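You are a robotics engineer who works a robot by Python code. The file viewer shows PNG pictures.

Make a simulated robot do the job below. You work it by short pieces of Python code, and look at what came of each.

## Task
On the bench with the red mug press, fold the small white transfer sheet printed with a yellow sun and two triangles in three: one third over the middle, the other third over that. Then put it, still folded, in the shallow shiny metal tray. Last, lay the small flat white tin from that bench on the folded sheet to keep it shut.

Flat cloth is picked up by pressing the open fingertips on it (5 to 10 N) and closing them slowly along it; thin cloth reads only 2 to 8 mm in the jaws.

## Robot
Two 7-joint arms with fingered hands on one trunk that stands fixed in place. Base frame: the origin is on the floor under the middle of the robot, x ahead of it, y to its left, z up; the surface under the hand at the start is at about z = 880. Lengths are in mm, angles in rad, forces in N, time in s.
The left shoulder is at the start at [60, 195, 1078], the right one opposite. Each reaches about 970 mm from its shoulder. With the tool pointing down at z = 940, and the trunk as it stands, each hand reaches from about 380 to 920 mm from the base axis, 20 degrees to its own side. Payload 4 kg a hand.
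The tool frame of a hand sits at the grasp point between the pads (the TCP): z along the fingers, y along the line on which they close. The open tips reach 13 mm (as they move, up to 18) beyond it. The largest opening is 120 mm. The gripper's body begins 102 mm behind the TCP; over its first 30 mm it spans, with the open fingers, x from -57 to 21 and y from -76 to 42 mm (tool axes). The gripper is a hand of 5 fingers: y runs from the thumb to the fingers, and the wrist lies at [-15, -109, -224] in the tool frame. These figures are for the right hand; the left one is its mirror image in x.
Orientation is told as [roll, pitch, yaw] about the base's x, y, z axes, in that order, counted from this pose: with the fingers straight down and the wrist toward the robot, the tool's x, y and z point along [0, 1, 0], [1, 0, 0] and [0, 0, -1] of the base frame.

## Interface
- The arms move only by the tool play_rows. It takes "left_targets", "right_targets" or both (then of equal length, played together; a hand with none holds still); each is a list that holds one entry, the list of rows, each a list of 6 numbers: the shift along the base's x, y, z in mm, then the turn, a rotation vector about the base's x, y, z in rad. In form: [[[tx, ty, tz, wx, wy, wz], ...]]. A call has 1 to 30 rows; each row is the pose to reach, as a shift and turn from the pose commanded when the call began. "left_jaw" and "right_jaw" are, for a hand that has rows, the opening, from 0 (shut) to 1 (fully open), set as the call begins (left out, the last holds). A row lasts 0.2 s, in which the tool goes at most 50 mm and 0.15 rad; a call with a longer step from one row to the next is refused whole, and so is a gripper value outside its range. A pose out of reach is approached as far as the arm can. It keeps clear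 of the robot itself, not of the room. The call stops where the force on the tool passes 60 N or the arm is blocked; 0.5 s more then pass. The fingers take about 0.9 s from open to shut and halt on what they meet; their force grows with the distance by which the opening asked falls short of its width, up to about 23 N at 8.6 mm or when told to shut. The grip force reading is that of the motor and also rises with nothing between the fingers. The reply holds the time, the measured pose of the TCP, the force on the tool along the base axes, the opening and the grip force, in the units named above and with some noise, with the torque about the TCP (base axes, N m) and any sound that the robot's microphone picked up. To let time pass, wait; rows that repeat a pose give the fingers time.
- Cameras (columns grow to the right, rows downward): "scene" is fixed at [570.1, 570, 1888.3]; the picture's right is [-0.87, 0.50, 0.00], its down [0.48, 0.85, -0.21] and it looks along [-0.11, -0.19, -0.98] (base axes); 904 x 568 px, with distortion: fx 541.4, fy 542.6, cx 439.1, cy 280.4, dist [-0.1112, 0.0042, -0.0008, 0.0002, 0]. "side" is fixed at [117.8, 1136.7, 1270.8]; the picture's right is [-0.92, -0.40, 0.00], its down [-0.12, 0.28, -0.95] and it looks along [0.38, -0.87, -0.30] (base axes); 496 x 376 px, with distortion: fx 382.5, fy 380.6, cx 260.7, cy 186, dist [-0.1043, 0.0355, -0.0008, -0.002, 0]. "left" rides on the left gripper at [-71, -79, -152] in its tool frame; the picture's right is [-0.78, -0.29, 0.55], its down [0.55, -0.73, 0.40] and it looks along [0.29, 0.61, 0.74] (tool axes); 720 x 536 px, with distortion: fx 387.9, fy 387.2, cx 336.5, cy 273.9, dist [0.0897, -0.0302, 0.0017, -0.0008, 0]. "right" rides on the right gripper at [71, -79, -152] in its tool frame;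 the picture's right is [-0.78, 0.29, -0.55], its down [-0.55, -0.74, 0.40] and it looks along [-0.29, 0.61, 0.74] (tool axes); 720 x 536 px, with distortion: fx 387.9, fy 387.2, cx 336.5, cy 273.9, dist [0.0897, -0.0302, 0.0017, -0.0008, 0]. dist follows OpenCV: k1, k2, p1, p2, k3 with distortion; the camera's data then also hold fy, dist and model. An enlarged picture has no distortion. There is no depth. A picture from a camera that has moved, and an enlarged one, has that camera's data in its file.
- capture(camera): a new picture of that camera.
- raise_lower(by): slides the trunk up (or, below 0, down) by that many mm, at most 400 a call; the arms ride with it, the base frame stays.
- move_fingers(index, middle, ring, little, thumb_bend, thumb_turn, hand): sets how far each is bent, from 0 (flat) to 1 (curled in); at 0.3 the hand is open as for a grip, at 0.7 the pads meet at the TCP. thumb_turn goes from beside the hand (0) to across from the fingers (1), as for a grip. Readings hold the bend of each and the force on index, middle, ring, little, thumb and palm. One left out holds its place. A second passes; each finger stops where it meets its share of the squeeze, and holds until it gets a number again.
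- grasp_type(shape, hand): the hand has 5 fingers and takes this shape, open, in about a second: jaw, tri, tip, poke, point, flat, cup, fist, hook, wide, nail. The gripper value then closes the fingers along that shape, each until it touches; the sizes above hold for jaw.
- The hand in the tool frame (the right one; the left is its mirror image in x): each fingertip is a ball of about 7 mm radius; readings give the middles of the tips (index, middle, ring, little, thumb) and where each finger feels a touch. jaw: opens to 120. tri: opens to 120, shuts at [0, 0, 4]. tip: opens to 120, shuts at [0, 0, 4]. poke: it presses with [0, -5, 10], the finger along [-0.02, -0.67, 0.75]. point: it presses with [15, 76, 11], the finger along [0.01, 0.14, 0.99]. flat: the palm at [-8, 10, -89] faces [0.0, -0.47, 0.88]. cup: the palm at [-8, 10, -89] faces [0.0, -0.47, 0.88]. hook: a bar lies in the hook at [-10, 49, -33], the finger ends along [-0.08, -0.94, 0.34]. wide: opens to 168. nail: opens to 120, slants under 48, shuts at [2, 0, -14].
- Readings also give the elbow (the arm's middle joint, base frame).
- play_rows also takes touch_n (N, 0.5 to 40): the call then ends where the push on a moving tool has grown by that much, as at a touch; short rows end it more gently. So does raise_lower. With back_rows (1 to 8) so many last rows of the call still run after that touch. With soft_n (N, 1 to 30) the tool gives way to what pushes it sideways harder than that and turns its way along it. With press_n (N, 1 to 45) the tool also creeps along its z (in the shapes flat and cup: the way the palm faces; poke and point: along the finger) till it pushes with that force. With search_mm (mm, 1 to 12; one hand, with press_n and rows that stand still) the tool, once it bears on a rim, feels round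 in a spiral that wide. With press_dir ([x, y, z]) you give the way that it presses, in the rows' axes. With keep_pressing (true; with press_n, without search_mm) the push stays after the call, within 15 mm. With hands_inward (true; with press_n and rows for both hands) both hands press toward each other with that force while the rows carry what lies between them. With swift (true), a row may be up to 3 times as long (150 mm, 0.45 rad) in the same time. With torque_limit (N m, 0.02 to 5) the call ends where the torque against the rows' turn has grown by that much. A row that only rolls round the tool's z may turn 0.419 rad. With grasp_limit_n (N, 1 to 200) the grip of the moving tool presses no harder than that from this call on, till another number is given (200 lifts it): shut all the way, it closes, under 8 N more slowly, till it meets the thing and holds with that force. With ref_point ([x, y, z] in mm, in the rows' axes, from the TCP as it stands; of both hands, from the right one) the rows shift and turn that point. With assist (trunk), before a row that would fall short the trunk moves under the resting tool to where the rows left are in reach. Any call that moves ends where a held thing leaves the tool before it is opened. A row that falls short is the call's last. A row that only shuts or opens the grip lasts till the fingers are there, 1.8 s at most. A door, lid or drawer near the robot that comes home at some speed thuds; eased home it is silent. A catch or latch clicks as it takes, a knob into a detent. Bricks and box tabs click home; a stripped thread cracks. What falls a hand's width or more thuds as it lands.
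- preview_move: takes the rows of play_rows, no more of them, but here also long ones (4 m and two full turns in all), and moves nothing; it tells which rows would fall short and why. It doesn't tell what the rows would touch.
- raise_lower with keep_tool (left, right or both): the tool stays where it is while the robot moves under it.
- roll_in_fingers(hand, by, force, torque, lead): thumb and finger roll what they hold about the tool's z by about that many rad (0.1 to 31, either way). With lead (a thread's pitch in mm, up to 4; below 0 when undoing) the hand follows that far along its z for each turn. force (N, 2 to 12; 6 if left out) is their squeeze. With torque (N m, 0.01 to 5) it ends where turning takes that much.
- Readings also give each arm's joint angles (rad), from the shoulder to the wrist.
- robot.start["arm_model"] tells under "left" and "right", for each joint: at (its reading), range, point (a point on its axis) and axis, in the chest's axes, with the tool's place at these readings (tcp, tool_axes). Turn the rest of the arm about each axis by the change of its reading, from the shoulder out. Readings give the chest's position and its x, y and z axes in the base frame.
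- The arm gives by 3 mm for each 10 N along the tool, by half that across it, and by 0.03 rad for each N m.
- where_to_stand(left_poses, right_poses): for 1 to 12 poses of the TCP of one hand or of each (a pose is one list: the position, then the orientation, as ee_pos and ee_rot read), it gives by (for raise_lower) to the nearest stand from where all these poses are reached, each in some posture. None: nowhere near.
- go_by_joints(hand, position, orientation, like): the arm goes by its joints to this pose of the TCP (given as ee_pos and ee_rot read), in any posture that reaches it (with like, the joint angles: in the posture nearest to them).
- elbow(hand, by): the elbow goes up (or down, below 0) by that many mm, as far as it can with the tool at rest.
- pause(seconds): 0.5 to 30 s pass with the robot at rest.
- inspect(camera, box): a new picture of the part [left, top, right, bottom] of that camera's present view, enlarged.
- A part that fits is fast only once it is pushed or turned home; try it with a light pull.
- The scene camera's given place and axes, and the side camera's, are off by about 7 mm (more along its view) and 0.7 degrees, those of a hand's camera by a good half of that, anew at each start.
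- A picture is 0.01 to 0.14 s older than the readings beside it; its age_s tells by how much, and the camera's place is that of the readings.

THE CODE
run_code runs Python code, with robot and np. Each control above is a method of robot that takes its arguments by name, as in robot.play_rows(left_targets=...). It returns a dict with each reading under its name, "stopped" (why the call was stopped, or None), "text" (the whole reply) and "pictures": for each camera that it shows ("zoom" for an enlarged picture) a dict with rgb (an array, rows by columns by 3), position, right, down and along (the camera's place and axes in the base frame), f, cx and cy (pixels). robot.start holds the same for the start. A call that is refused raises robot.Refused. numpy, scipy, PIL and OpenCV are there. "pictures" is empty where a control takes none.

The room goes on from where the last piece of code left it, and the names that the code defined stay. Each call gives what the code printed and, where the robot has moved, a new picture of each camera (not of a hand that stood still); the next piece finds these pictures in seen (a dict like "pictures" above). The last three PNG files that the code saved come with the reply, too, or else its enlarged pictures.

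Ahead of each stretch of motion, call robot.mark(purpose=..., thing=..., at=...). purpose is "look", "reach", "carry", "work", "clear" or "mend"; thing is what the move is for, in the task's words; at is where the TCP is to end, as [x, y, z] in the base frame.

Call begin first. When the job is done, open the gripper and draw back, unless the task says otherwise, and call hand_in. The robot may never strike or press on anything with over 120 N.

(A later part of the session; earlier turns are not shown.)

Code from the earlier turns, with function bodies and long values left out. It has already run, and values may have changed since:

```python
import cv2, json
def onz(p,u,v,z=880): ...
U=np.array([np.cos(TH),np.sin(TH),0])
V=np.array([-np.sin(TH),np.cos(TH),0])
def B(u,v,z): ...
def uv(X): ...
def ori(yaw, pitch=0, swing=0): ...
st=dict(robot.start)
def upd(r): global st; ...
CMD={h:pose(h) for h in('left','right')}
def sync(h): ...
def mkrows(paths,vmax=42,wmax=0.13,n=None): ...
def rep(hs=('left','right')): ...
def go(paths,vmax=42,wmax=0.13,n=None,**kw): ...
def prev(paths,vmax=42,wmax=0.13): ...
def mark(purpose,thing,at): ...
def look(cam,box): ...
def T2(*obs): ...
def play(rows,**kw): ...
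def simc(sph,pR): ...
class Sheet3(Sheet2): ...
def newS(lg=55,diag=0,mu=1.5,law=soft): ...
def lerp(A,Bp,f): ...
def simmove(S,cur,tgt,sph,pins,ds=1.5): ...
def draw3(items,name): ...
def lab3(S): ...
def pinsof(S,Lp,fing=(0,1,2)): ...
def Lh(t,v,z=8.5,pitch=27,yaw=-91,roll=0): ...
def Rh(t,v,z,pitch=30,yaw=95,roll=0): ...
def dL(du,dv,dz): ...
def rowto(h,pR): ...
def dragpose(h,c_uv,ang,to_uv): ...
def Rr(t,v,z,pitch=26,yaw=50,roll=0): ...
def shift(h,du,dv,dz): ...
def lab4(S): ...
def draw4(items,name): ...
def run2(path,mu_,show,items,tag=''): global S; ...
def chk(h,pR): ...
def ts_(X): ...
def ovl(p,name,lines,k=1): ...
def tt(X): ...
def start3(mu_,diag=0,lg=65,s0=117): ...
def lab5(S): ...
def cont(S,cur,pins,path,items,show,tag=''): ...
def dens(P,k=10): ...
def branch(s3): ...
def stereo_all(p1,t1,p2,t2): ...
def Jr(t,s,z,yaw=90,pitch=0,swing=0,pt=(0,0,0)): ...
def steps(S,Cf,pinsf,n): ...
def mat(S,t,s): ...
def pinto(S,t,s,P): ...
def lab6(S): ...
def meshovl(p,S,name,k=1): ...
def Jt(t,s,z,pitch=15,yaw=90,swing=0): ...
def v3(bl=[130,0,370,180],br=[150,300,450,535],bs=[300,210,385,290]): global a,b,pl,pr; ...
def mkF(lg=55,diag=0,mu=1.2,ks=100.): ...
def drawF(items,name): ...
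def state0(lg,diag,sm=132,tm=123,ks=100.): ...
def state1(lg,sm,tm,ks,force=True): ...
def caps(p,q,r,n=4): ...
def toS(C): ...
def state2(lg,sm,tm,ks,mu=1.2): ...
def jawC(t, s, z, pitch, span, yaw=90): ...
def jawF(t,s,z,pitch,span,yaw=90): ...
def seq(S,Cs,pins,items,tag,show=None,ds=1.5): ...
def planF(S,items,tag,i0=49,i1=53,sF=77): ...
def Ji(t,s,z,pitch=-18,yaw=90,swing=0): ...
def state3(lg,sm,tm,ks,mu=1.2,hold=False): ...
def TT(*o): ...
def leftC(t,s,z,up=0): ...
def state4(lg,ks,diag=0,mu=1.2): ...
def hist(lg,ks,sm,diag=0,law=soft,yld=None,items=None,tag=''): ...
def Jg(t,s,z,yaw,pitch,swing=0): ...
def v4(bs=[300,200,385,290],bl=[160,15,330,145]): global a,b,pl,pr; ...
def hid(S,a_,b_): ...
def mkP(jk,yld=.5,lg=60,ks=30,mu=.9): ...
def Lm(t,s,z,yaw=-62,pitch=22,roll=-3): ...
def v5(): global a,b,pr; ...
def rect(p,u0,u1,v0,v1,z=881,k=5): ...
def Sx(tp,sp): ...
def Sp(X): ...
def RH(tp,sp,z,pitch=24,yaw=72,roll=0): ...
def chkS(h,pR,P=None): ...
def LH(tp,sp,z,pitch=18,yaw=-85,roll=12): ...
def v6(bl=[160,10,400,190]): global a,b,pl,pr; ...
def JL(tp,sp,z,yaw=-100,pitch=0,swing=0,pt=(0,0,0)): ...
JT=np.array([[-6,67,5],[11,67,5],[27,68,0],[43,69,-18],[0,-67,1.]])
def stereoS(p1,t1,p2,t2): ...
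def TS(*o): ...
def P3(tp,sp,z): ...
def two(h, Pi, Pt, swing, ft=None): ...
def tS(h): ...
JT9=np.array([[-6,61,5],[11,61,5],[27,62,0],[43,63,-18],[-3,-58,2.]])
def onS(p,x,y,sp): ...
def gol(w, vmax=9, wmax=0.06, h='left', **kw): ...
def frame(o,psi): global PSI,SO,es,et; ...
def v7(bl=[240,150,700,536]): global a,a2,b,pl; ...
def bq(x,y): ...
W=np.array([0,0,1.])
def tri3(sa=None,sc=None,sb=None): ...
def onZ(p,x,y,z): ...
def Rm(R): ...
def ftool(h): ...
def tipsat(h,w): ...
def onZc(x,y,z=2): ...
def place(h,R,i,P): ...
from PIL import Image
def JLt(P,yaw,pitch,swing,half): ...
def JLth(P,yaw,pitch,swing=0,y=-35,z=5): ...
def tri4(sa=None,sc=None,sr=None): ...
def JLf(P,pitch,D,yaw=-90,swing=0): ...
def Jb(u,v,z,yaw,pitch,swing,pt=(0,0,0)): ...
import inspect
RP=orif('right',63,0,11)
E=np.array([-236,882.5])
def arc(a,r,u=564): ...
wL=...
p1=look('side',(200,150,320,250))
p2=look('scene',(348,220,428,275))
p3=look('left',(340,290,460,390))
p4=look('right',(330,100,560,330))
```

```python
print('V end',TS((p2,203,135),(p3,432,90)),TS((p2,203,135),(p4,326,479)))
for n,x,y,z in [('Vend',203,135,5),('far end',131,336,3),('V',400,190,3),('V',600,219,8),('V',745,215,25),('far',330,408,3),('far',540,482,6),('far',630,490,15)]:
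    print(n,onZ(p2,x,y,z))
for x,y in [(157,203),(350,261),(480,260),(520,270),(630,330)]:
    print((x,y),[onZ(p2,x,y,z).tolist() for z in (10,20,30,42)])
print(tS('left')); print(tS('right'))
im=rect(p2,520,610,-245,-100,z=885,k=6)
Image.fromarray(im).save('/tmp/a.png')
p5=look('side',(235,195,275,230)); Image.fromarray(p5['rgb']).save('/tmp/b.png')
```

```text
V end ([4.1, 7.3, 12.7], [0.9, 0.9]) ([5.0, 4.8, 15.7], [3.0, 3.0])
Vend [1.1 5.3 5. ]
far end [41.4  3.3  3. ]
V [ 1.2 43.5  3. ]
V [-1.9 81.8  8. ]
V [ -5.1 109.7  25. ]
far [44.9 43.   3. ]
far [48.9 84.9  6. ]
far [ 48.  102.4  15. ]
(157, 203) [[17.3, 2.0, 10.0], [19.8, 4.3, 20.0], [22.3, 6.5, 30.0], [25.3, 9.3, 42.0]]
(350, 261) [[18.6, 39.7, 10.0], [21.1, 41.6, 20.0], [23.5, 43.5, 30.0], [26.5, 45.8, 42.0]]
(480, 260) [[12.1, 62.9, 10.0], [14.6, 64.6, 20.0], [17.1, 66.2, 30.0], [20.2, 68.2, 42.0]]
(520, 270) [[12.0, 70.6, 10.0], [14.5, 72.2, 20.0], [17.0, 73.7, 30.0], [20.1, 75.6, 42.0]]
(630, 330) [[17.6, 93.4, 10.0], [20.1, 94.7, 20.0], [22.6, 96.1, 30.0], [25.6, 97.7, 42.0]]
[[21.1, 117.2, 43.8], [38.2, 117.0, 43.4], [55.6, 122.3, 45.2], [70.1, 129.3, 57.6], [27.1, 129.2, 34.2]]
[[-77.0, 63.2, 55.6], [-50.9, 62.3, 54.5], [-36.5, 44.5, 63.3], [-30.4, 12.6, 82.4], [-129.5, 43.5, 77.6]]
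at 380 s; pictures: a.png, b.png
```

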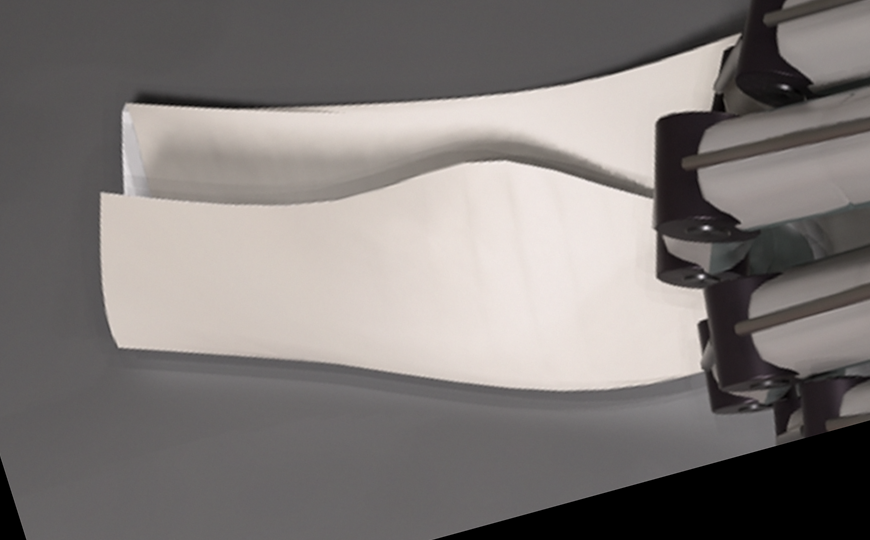

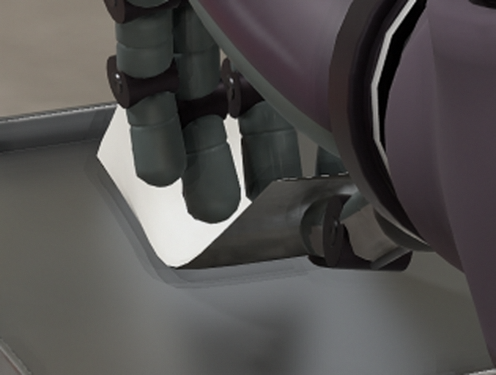

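```python
sync('right')
wR=[place('right',RP,1,(-10,76,62)),place('right',RP,1,(36,83,50)),place('right',RP,1,(41,82,30)),place('right',RP,1,(40,79,14.5))]
for w in wR: print(uv(w[0]),tipsat('right',w).tolist())
prev({'right':wR},vmax=14)
mark('reach','folded transfer sheet (hold it shut)',wR[-1][0])
r=gol(wR,vmax=14,wmax=0.06,h='right')
rep(); print(tS('right'))
p2=look('scene',(338,205,438,275)); Image.fromarray(p2['rgb']).save('/tmp/a.png')
p3=look('left',(320,260,480,390)); Image.fromarray(p3['rgb']).save('/tmp/b.png')
```

```text
[ 461.4 -264.3  920.1] [[-36.1, 77.0, 62.8], [-10.0, 76.0, 62.0], [4.2, 58.1, 70.7], [10.0, 25.7, 89.4], [-88.9, 56.9, 83.6]]
[ 507.4 -257.3  908.1] [[9.9, 84.0, 50.8], [36.0, 83.0, 50.0], [50.2, 65.1, 58.7], [56.0, 32.7, 77.4], [-42.9, 63.9, 71.6]]
[ 512.4 -258.3  888.1] [[14.9, 83.0, 30.8], [41.0, 82.0, 30.0], [55.2, 64.1, 38.7], [61.0, 31.7, 57.4], [-37.9, 62.9, 51.6]]
[ 511.4 -261.3  872.6] [[13.9, 80.0, 15.3], [40.0, 79.0, 14.5], [54.2, 61.1, 23.2], [60.0, 28.7, 41.9], [-38.9, 59.9, 36.1]]
12 every row is in reach
right fingertips at the last pose, as now bent (base frame): [[495.0, 284.0, 897.0], [514.0, 302.0, 896.0], [537.0, 300.0, 905.0], [563.0, 281.0, 924.0], [471.0, 233.0, 917.0]]
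t 382.5 stopped None
left uvz [ 564.1 -105.6  924.7] rot [0.005, -0.746, -0.839] F [-0.6  0.4  0.6] open 0.0 ff [0.0, 0.0, 0.1, 0.1, 0.1, 0.1]
   tips [[557.2, -111.8, 923.8], [574.2, -112.0, 923.4], [591.7, -106.8, 925.1], [606.2, -99.8, 937.5], [563.2, -99.9, 914.2]]
right uvz [ 512.9 -262.5  873.5] rot [-0.193, 0.002, 1.88] F [-0.   0.4  0.8] open 0.0 ff [0.0, 0.0, 0.1, 0.0, 0.0, 0.0]
   tips [[551.9, -150.4, 896.0], [578.0, -151.5, 895.2], [592.2, -169.5, 904.0], [597.8, -201.8, 922.7], [499.0, -170.1, 916.9]]
[[15.9, 78.6, 16.0], [42.0, 77.5, 15.2], [56.2, 59.5, 24.0], [61.8, 27.2, 42.7], [-37.0, 58.9, 36.9]]
at 383 s; pictures: scene, right, side, a.png, b.png
```

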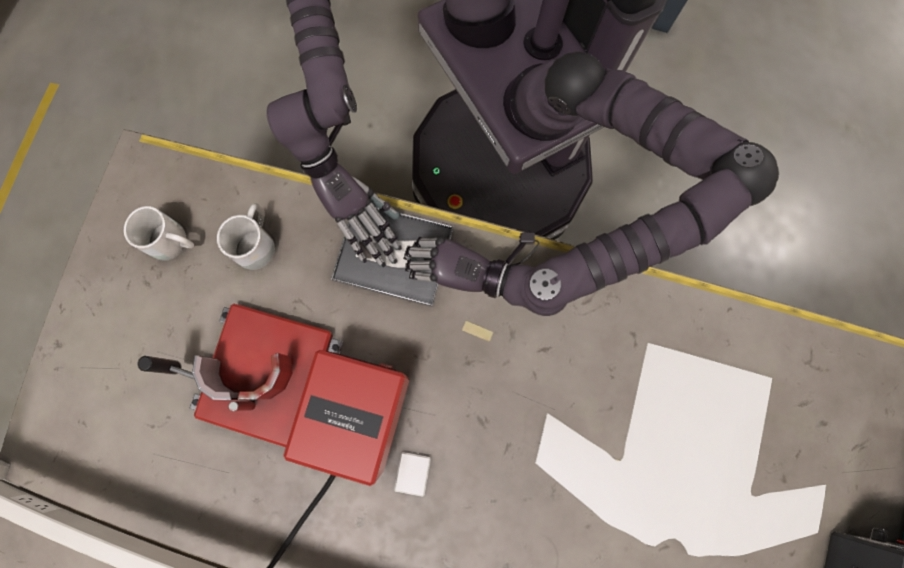

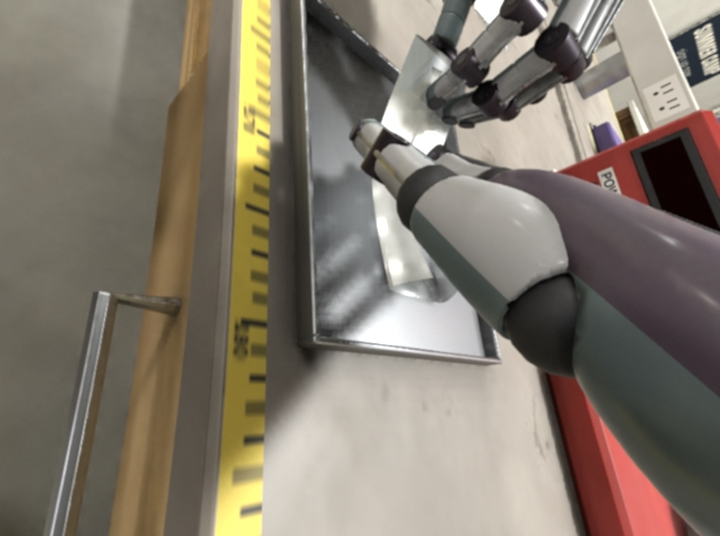

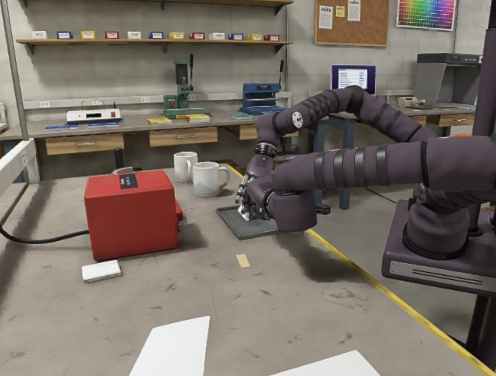

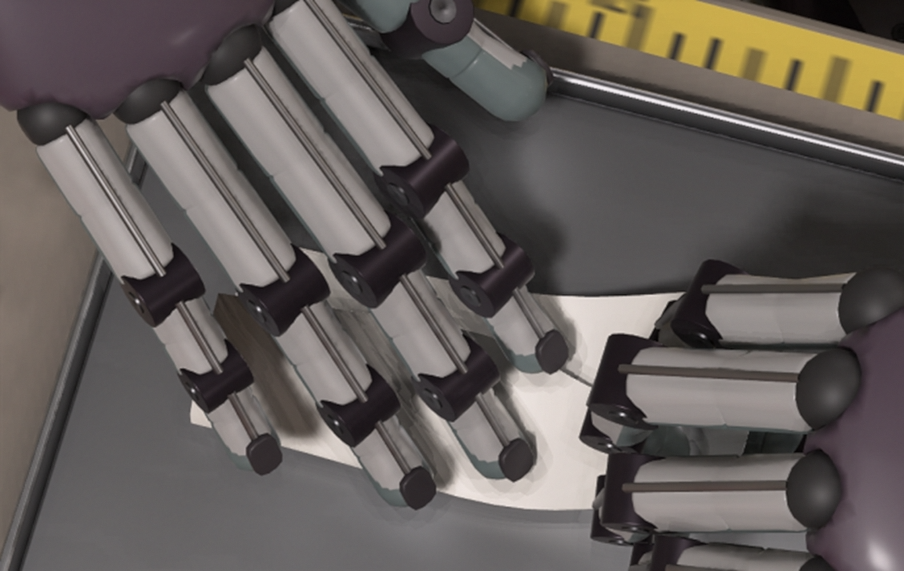

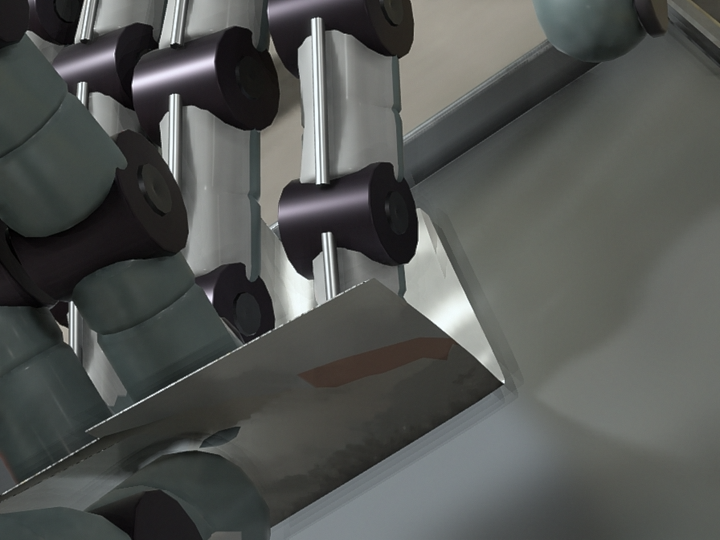

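```python
def shift(h,dt,ds,dz): return (CMD[h][0]+dt*U+ds*V+dz*W,CMD[h][1])
wR=[shift('right',-1.5,-12,-2.5),shift('right',-2.5,-35,-3),shift('right',-2.5,-58,-3)]
mark('work','folded transfer sheet (stroke it shut)',wR[-1][0])
r=gol(wR,vmax=7,wmax=0.06,h='right',touch_n=4)
rep(); print(tS('right'))
p2=look('scene',(338,205,438,275)); Image.fromarray(p2['rgb']).save('/tmp/a.png')
p3=look('left',(320,260,480,390)); Image.fromarray(p3['rgb']).save('/tmp/b.png')
```

```text
t 385.5 stopped None
left uvz [ 564.2 -105.7  924.6] rot [0.007, -0.746, -0.839] F [ 0.4 -0.2  1. ] open 0.0 ff [0.0, 0.1, 0.0, 0.1, 0.0, 0.0]
   tips [[557.3, -111.9, 923.7], [574.3, -112.1, 923.3], [591.8, -106.8, 925.0], [606.3, -99.8, 937.4], [563.2, -99.9, 914.1]]
right uvz [ 509.2 -317.6  870.3] rot [-0.192, 0.001, 1.881] F [0.3 0.  0.2] open 0.0 ff [0.0, 0.0, 0.0, 0.0, 0.0, 0.0]
   tips [[548.2, -205.4, 892.9], [574.0, -206.0, 890.7], [588.4, -224.5, 900.9], [594.1, -256.8, 919.5], [495.3, -225.2, 913.8]]
[[12.2, 23.6, 12.9], [38.0, 23.0, 10.7], [52.4, 4.5, 20.9], [58.1, -27.8, 39.5], [-40.7, 3.8, 33.8]]
at 386 s; pictures: scene, right, side, a.png, b.png
```

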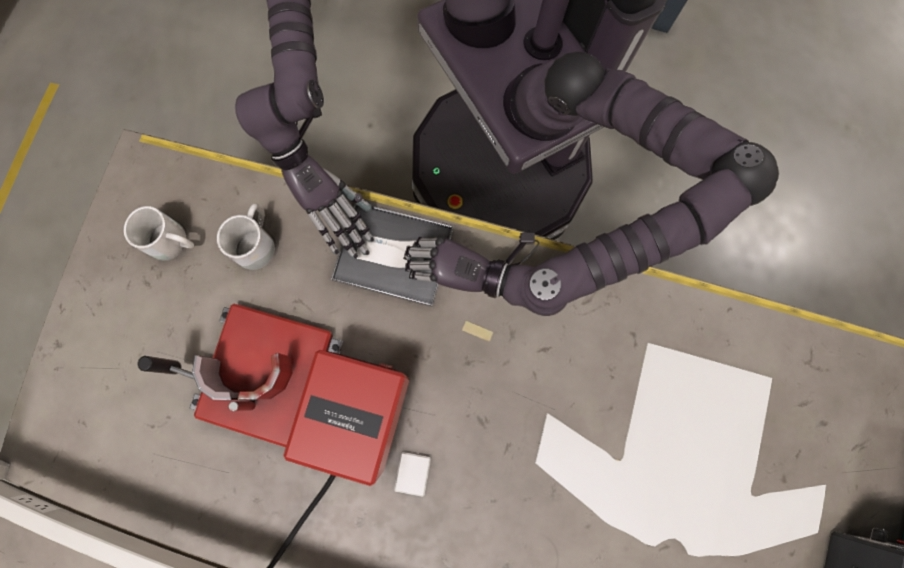

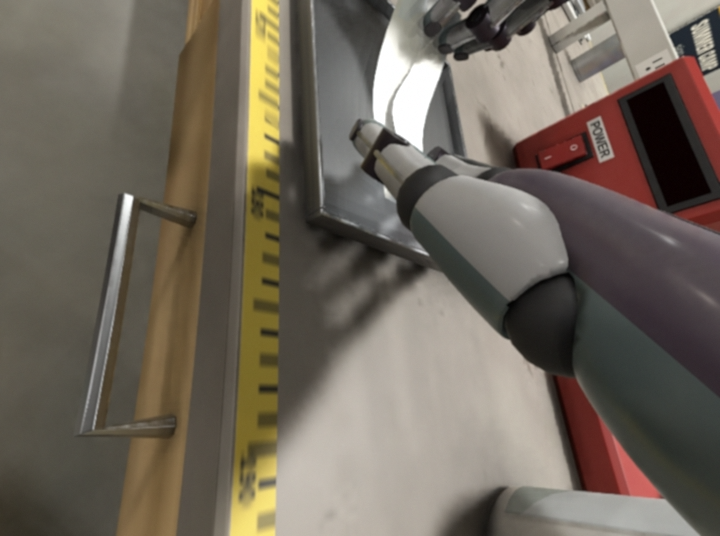

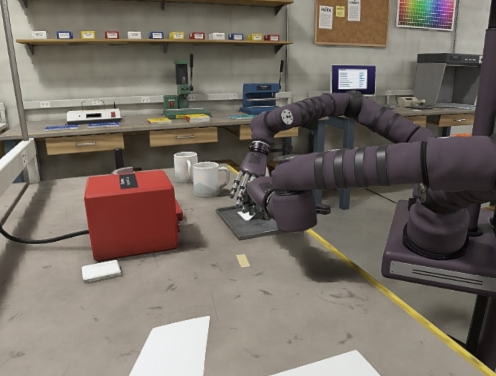

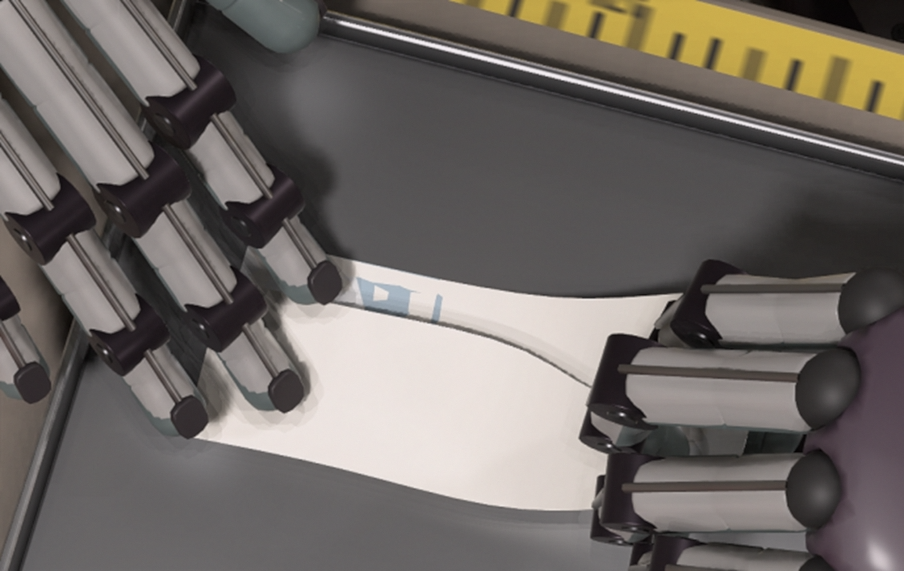

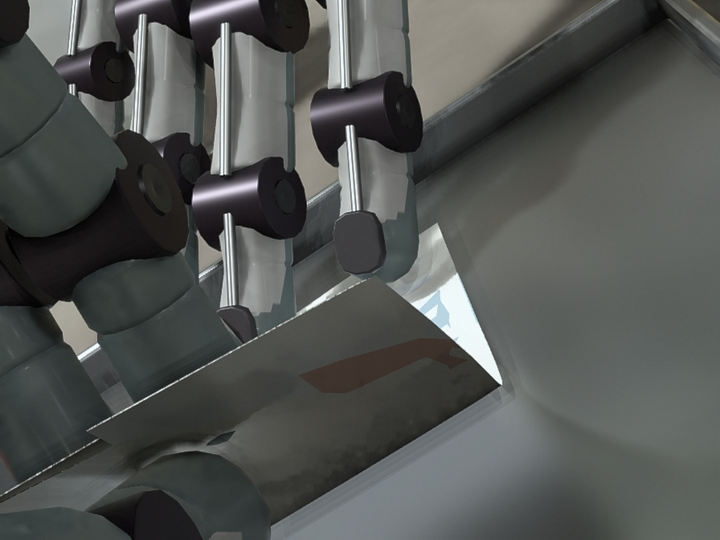

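```python
wR=[shift('right',0.5,-7.5,-0.5)]
mark('work','folded transfer sheet (hold it shut)',wR[-1][0])
r=go({'right':wR},vmax=5,wmax=0.06,n=2)
r=play({'right':np.zeros((4,6))},press_n=7,press_dir=[0,0,-1],keep_pressing=True)
rep(); print(tS('right'))
p2=look('scene',(338,205,438,275)); Image.fromarray(p2['rgb']).save('/tmp/a.png')
```

```text
t 387.4 stopped None
left uvz [ 564.1 -105.6  924.8] rot [0.005, -0.746, -0.839] F [0.1 1.1 0.8] open 0.0 ff [0.0, 0.0, 0.0, 0.1, 0.1, 0.0]
   tips [[557.1, -111.8, 923.9], [574.2, -112.0, 923.5], [591.6, -106.7, 925.2], [606.2, -99.7, 937.6], [563.1, -99.8, 914.3]]
right uvz [ 510.5 -326.1  866. ] rot [-0.195, -0.012, 1.877] F [ 0.2 -1.3  4. ] open 0.0 ff [0.0, 0.0, 0.0, 0.0, 0.1, 0.0]
   tips [[549.7, -214.4, 890.1], [576.7, -214.2, 890.8], [589.9, -233.7, 898.2], [595.2, -266.2, 916.6], [496.6, -234.2, 910.3]]
[[13.7, 14.6, 10.1], [40.7, 14.8, 10.8], [53.9, -4.7, 18.2], [59.2, -37.2, 36.6], [-39.4, -5.2, 30.3]]
at 387 s; pictures: scene, right, side, a.png
```

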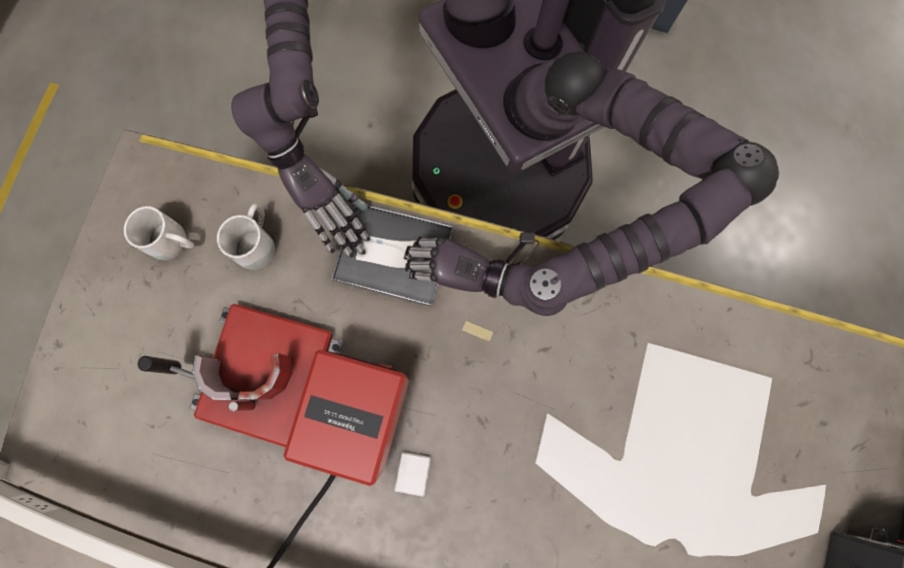

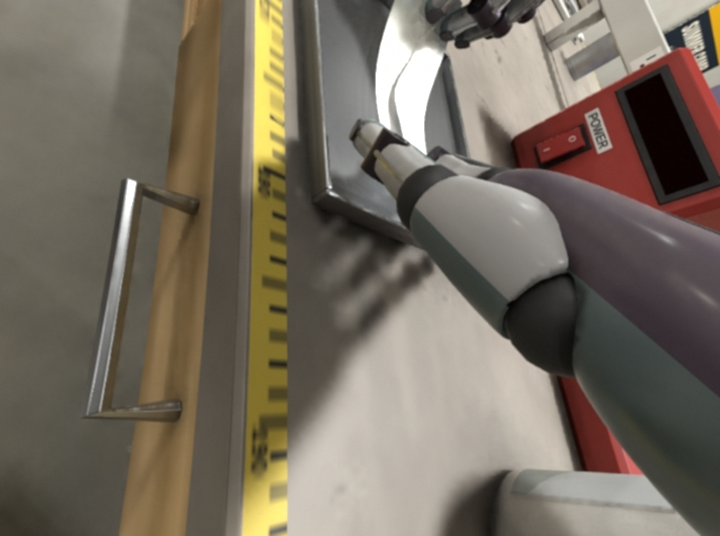

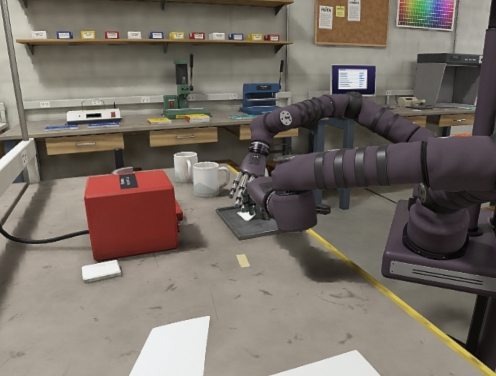

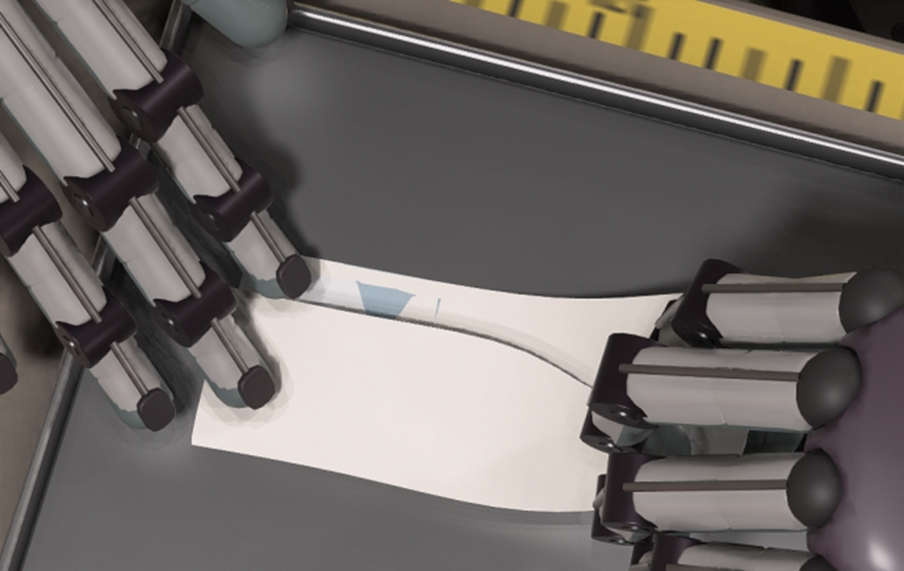

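```python
wL=[(B(564,-90,929),ori(-93,42)),(B(566,-62,942),ori(-92,38)),(B(575,-25,975),ori(-86,28))]
rows=mkrows({'left':wL},11,0.06)['left']
rows=np.vstack([np.zeros((2,6)),rows])
print(len(rows))
mark('clear','folded transfer sheet',wL[-1][0])
r=play({'left':rows},left_jaw=0.11)
rep(); print(tS('right'))
p2=look('scene',(338,205,458,295)); Image.fromarray(p2['rgb']).save('/tmp/a.png')
p1=look('side',(215,185,295,245)); Image.fromarray(p1['rgb']).save('/tmp/b.png')
```

```text
13
t 392.0 stopped None
left uvz [576.1 -22.7 974.7] rot [0.006, -0.483, -0.716] F [-0.5 -0.1 -0.2] open 13.8 ff [0.0, 0.0, 0.1, 0.1, 0.0, 0.1]
   tips [[570.5, -37.6, 976.5], [587.9, -36.7, 976.8], [603.7, -33.8, 981.4], [619.5, -28.0, 996.5], [576.0, -10.8, 964.4]]
right uvz [ 512.7 -326.2  863.1] rot [-0.199, -0.03, 1.879] F [1.1 0.6 8.7] open 0.0 ff [0.0, 0.0, 0.0, 0.1, 0.1, 0.0]
   tips [[551.4, -214.7, 889.2], [576.9, -215.6, 888.8], [591.5, -234.0, 897.5], [596.7, -266.8, 915.5], [498.1, -234.9, 908.5]]
[[15.4, 14.3, 9.2], [40.9, 13.4, 8.8], [55.5, -5.0, 17.5], [60.7, -37.8, 35.5], [-37.9, -5.9, 28.5]]
at 392 s; pictures: scene, left, side, a.png, b.png
```

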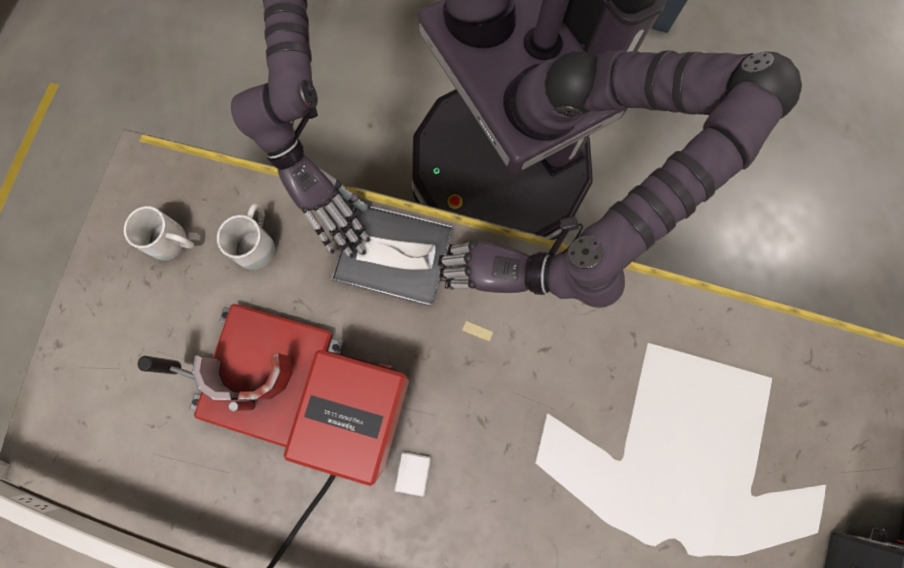

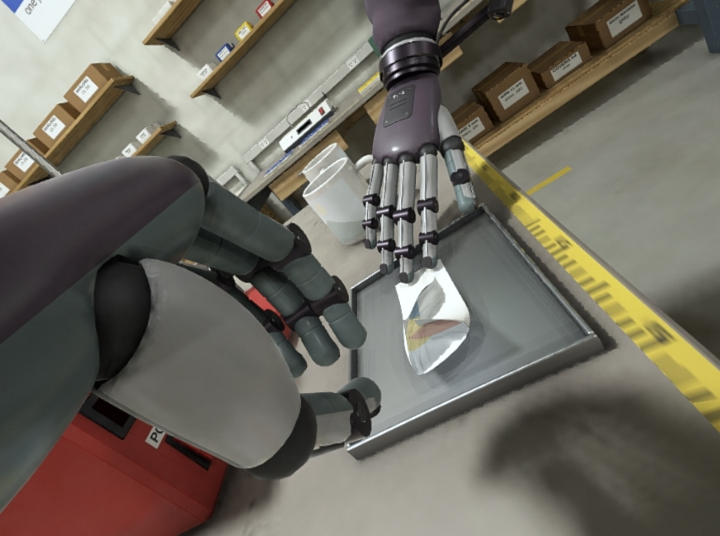

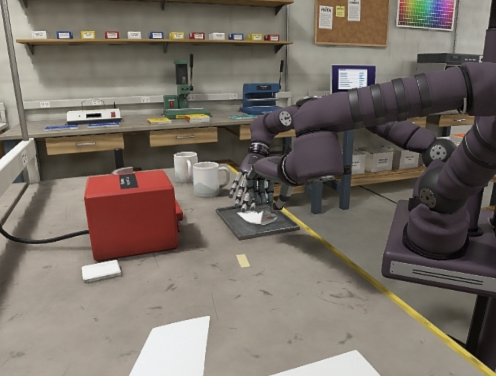

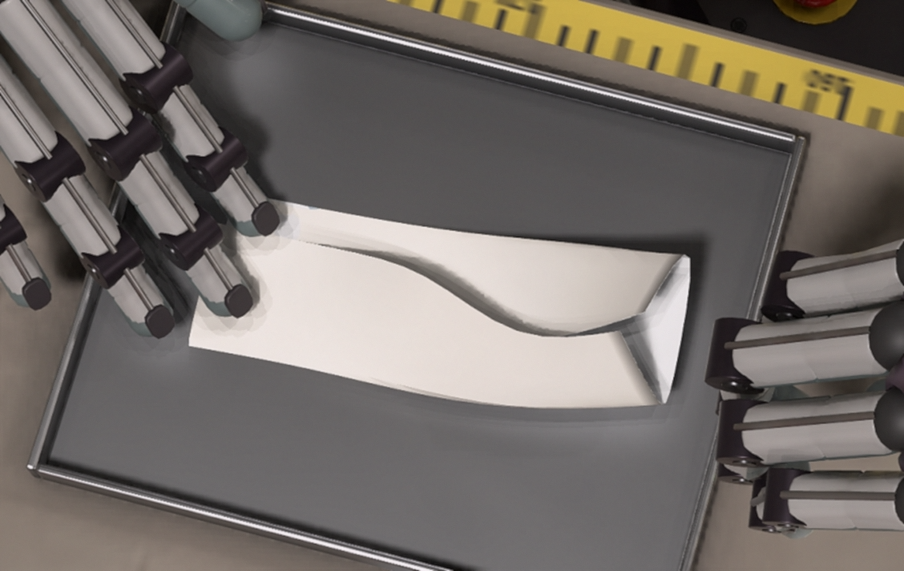

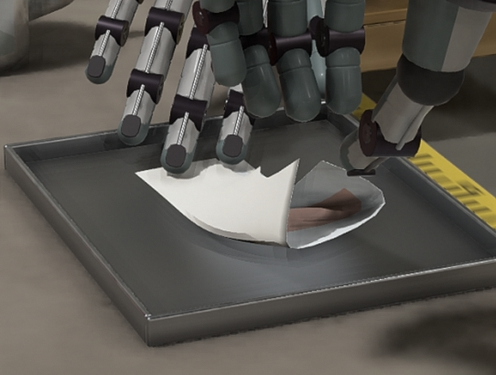

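```python
p3=look('left',(375,255,505,385)); Image.fromarray(p3['rgb']).save('/tmp/a.png')
p1=look('side',(232,200,284,236)); Image.fromarray(p1['rgb']).save('/tmp/b.png')
p2=look('scene',(352,222,447,282)); Image.fromarray(p2['rgb']).save('/tmp/c.png')
```

```text
at 392 s; pictures: a.png, b.png, c.png
```

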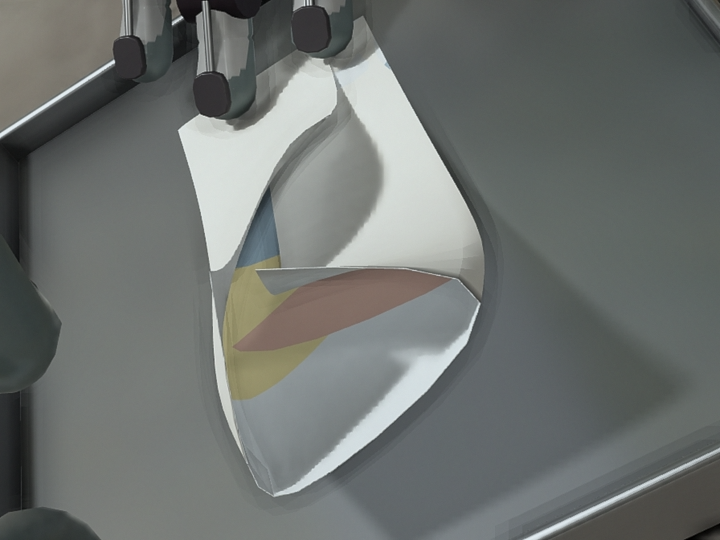

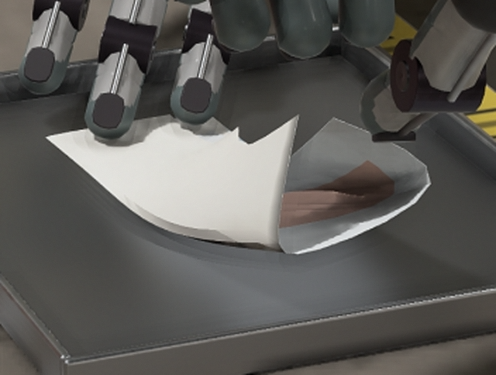

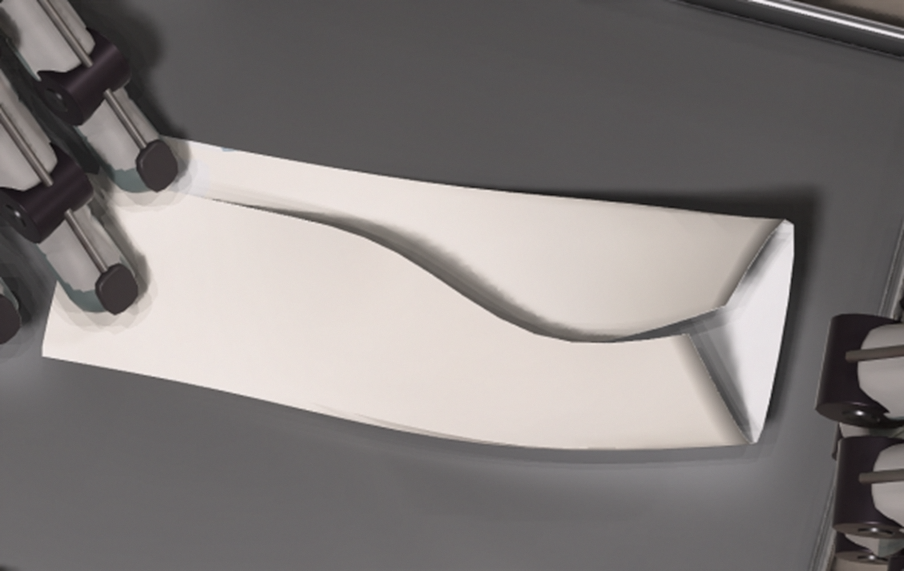

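```python
print('f2 corner',TS((p2,684,335),(p1,298,115)))
print('f1 corner',TS((p2,724,307),(p1,336,117),(p3,256,270)))
print('V end',TS((p2,791,223),(p1,429,183),(p3,480,302)))
print('far end',TS((p2,755,443),(p1,290,253),(p3,272,495)))
print('far right',TS((p2,43,355),(p1,46,137),(p3,179,131)))
# flap 2 edge by epipolar match between scene and left camera
def proj(p,X):
    D=X-np.array(p['position']);return np.array([D@np.array(p['right']),D@np.array(p['down'])])/(D@np.array(p['along']))*p['f']+[p['cx'],p['cy']]
edgeL=np.array([(336,85),(336,110),(310,128),(290,148),(268,185),(250,225),(238,255),(228,266),(213,269)],float)
from scipy.interpolate import interp1d
EL=interp1d(np.arange(len(edgeL)),edgeL,axis=0)(np.linspace(0,len(edgeL)-1,200))
for x,y in [(300,217),(360,234),(420,265),(480,303),(530,329),(580,341),(630,339)]:
    best=min(((np.min(np.linalg.norm(EL-proj(p3,onz(p2,x,y,880+z)),axis=1)),z) for z in np.arange(2,50,0.5)))
    print((x,y),onZ(p2,x,y,best[1]),round(best[0],1))
for x,y in [(163,135),(320,165),(480,188),(640,205)]: print('V',onZ(p2,x,y,4),onZ(p2,x,y,10))
for x,y in [(200,384),(340,415),(480,441),(620,448)]: print('far',onZ(p2,x,y,4))
q1=look('scene',(365,425,465,510)); Image.fromarray(q1['rgb']).save('/tmp/a.png')
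q2=look('side',(70,240,140,295)); Image.fromarray(q2['rgb']).save('/tmp/b.png')
```

```text
f2 corner ([28.6, 135.1, 51.1], [0.2, 0.2])
f1 corner ([21.9, 142.1, 52.2], [1.0, 1.1, 1.4])
V end ([-2.7, 148.1, 32.4], [1.0, 0.3, 1.2])
far end ([39.5, 153.2, 21.9], [1.5, 1.7, 2.0])
far right ([56.6, 6.9, 2.4], [1.7, 1.0, 1.7])
(300, 217) [16.1 50.  13. ] 0.5
(360, 234) [18.  63.8 20. ] 0.3
(420, 265) [22.8 78.3 27. ] 1.0
(480, 303) [28.1 92.5 31. ] 1.2
(530, 329) [ 31.2 103.8  33.5] 0.6
(580, 341) [ 31.9 114.4  37.5] 0.6
(630, 339) [ 30.4 124.4  43.5] 1.3
V [ 4.5 16.4  4. ] [ 6.1 17.7 10. ]
V [ 2.2 49.2  4. ] [ 3.7 50.2 10. ]
V [-1.8 82.   4. ] [-0.2 82.9 10. ]
V [ -6.9 114.4   4. ] [ -5.3 115.1  10. ]
far [52.8 38.8  4. ]
far [51.5 68.   4. ]
far [49.2 96.7  4. ]
far [ 43.2 124.4   4. ]
at 392 s; pictures: a.png, b.png
```

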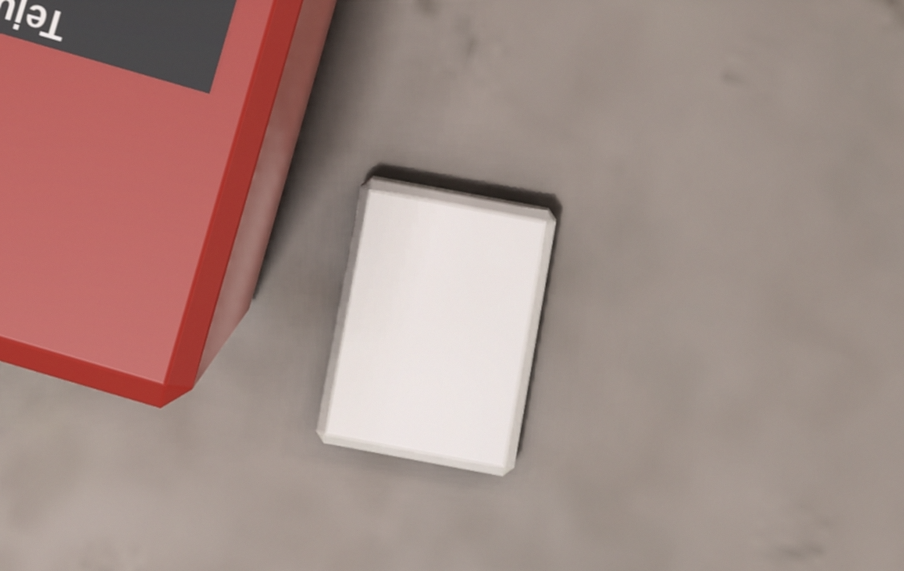

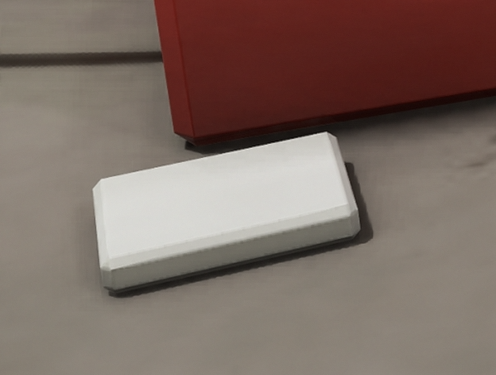

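```python
C=[]
for a,b in [((546,221),(349,205)),((370,190),(327,132)),((328,432),(102,180)),((505,466),(110,258))]:
    X,e=T2((q1,*a),(q2,*b)); C.append(X); print(X,e,uv(onz(q1,*a,895)))
C=np.array(C); print('centre',C.mean(0),'len',np.linalg.norm(C[3]-C[0]),np.linalg.norm(C[2]-C[1]),'wid',np.linalg.norm(C[0]-C[1]),np.linalg.norm(C[3]-C[2]))
d=(C[3]-C[0]+C[2]-C[1]); print('yaw',np.degrees(np.arctan2(d[1],d[0])))
print('outer',[uv(onz(q1,x,y,892)).tolist() for x,y in [(556,220),(361,186),(317,432),(514,468),(550,210),(372,178),(325,444),(503,475)]])
print('box bottom far-left',T2((q1,250,305),(q2,196,143)))
print('tin bottom',uv(onz(q2,112,292,880)),uv(onz(q2,355,236,880)))
q3=look('side',(70,160,200,290)); Image.fromarray(q3['rgb']).save('/tmp/b.png')
q4=look('scene',(270,330,450,510)); Image.fromarray(q4['rgb']).save('/tmp/a.png')
```

```text
[908.8  10.7 889.3] [0.2, 0.2] [907.9  10.6 895. ]
[913.9 -38.4 889.7] [0.4, 0.4] [912.8 -38.2 895. ]
[978.  -31.9 889.4] [1.0, 1.0] [976.  -31.7 895. ]
[973.4  16.9 889.2] [0.8, 0.8] [971.7  16.8 895. ]
centre [943.5 -10.7 889.4] len 64.95002522168788 64.4593349226507 wid 49.30371380121738 49.025758344464116
yaw 5.6602796990461846
outer [[907.2839388590647, 13.225956244064326, 892.0], [912.8251839213837, -40.958735789724294, 892.0], [977.2931187636113, -34.70355631585659, 892.0], [972.0514896505476, 19.352264572198198, 892.0], [905.1900327575831, 10.934291761496384, 892.0], [910.0023675834865, -38.62200830714778, 892.0], [979.6653441883042, -31.748224409978413, 892.0], [974.5527230380268, 16.959281882080653, 892.0]]
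box bottom far-left (array([953.3, -62.2, 881.3]), [0.9, 0.9])
tin bottom [974.7  19.9 880. ] [908.4  13.1 880. ]
at 392 s; pictures: b.png, a.png
```

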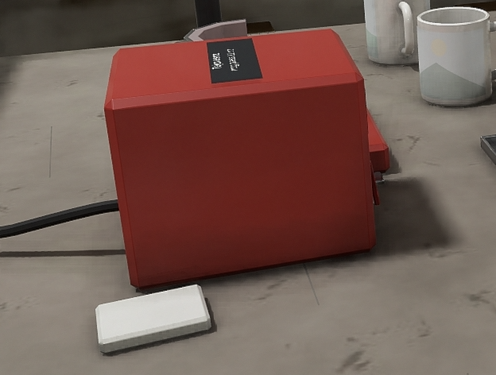

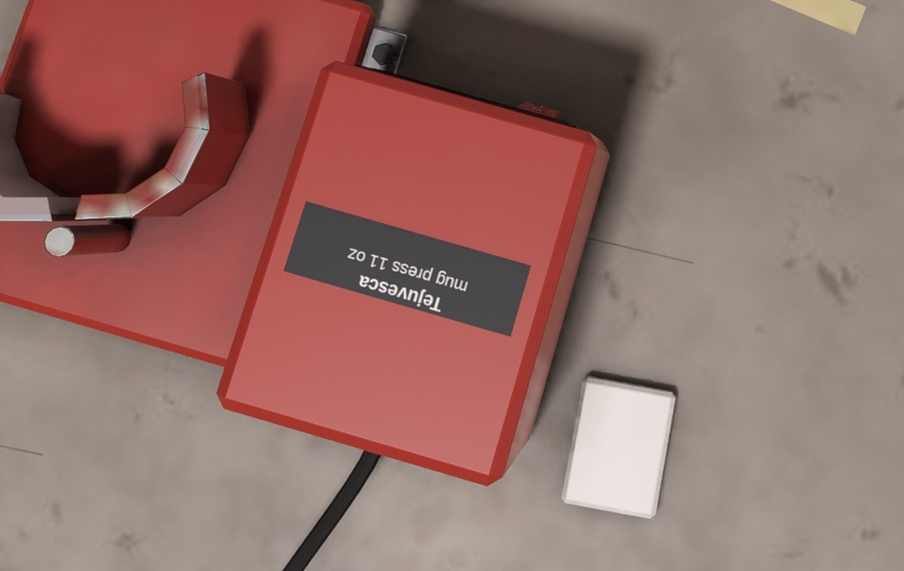

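```python
print('box top far-left',T2((q4,489,475),(q3,112,96)),'near-left',T2((q4,582,143),(q3,356,72)))
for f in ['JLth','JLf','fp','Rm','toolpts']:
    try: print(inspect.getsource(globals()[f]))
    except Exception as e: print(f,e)
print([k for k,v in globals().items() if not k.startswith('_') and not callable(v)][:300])
print(st['left_fingertips'])
print([k for k in st.keys()])
```

```text
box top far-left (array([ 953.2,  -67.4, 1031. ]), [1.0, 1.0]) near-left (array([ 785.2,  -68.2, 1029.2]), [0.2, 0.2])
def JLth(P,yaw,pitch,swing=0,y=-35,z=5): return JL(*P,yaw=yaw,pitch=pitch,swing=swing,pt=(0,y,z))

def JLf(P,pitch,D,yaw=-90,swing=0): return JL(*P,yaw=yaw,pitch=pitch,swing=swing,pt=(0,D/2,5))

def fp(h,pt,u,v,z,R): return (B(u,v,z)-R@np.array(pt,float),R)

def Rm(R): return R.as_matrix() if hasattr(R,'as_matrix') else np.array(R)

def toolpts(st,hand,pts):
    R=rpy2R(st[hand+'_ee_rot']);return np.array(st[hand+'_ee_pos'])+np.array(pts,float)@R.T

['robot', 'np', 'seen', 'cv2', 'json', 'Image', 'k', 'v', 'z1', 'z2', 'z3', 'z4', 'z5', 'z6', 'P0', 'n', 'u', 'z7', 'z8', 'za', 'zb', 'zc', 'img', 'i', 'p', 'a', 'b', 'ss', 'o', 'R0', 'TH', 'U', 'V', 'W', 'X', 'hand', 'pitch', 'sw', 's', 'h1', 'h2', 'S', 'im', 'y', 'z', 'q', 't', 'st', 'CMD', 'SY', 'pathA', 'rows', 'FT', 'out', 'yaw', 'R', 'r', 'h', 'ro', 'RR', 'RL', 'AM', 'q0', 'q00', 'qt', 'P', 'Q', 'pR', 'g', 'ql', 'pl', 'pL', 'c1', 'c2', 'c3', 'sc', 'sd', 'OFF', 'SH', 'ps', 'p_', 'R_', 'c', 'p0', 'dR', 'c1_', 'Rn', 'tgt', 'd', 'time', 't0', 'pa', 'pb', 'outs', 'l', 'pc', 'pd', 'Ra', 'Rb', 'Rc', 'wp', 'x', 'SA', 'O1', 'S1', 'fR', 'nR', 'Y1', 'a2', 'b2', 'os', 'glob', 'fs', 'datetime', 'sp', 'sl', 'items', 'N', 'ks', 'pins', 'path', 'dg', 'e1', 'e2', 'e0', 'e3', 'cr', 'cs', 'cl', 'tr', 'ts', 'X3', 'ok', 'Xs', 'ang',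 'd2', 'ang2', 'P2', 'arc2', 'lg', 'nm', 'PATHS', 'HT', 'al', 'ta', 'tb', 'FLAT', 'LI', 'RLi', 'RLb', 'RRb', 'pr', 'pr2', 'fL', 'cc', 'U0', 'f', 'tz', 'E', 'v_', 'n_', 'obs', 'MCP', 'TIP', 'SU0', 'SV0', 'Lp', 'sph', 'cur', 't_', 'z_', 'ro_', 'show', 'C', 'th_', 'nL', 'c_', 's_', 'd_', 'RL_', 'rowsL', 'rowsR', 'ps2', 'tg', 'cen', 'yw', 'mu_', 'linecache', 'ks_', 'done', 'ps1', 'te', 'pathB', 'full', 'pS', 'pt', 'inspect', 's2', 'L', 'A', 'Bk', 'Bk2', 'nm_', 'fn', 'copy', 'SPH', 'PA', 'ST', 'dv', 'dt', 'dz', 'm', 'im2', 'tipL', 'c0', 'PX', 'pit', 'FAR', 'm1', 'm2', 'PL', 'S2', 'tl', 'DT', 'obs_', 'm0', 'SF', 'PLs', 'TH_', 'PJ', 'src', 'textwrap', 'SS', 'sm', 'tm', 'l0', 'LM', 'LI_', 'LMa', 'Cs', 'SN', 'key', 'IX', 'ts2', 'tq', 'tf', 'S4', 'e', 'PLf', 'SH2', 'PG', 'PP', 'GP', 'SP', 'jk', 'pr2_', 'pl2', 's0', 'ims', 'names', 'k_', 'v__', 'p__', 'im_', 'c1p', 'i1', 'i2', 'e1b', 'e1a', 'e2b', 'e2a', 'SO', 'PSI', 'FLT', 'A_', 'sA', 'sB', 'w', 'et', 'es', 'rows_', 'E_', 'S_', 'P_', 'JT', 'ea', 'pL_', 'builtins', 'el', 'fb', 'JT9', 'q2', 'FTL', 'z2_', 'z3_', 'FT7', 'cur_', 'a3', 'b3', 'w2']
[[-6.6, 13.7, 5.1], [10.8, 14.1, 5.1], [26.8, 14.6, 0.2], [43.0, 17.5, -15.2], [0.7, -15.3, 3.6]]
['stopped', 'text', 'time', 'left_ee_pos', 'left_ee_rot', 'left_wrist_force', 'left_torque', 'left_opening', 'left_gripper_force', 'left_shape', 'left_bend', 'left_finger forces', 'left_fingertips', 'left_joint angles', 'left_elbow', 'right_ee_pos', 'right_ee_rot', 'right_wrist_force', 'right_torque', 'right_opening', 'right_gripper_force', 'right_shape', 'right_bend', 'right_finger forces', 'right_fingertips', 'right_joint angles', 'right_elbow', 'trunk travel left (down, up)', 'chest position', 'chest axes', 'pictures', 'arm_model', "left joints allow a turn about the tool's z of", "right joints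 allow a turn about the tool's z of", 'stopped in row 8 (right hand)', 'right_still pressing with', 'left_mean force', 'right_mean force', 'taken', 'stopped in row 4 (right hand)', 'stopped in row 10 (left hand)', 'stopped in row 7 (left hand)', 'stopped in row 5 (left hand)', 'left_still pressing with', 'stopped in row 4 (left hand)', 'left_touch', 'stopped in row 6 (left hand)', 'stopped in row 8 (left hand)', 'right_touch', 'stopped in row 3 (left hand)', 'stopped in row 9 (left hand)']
at 392 s; pictures: none, as the robot has not moved
```

```python
q5=look('scene',(545,200,605,260)); q6=look('side',(290,130,390,215))
pl=robot.capture(camera='left')['pictures']['left']
cp=np.array(pl['position']);print(uv(cp))
def drawbox(p,name):
    im=p['rgb'].copy()
    for a_,col in [(12,(0,255,0)),(21,(255,255,0))]:
        pts=[proj(p,cp+a_*(sx*np.array(pl['right'])+sy*np.array(pl['down']))) for sx,sy in [(1,1),(1,-1),(-1,-1),(-1,1)]]
        cv2.polylines(im,[np.int32(pts)],True,col,1)
    Image.fromarray(im).save(name)
drawbox(q5,'/tmp/a.png');drawbox(q6,'/tmp/b.png')
print(JT, JT9 if 'JT9' in globals() else None)
```

```text
[ 496.   112.3 1071.7]
[[ -6.  67.   5.]
 [ 11.  67.   5.]
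 [ 27.  68.   0.]
 [ 43.  69. -18.]
 [  0. -67.   1.]] [[ -6.  61.   5.]
 [ 11.  61.   5.]
 [ 27.  62.   0.]
 [ 43.  63. -18.]
 [ -3. -58.   2.]]
at 392 s; pictures: a.png, b.png
```

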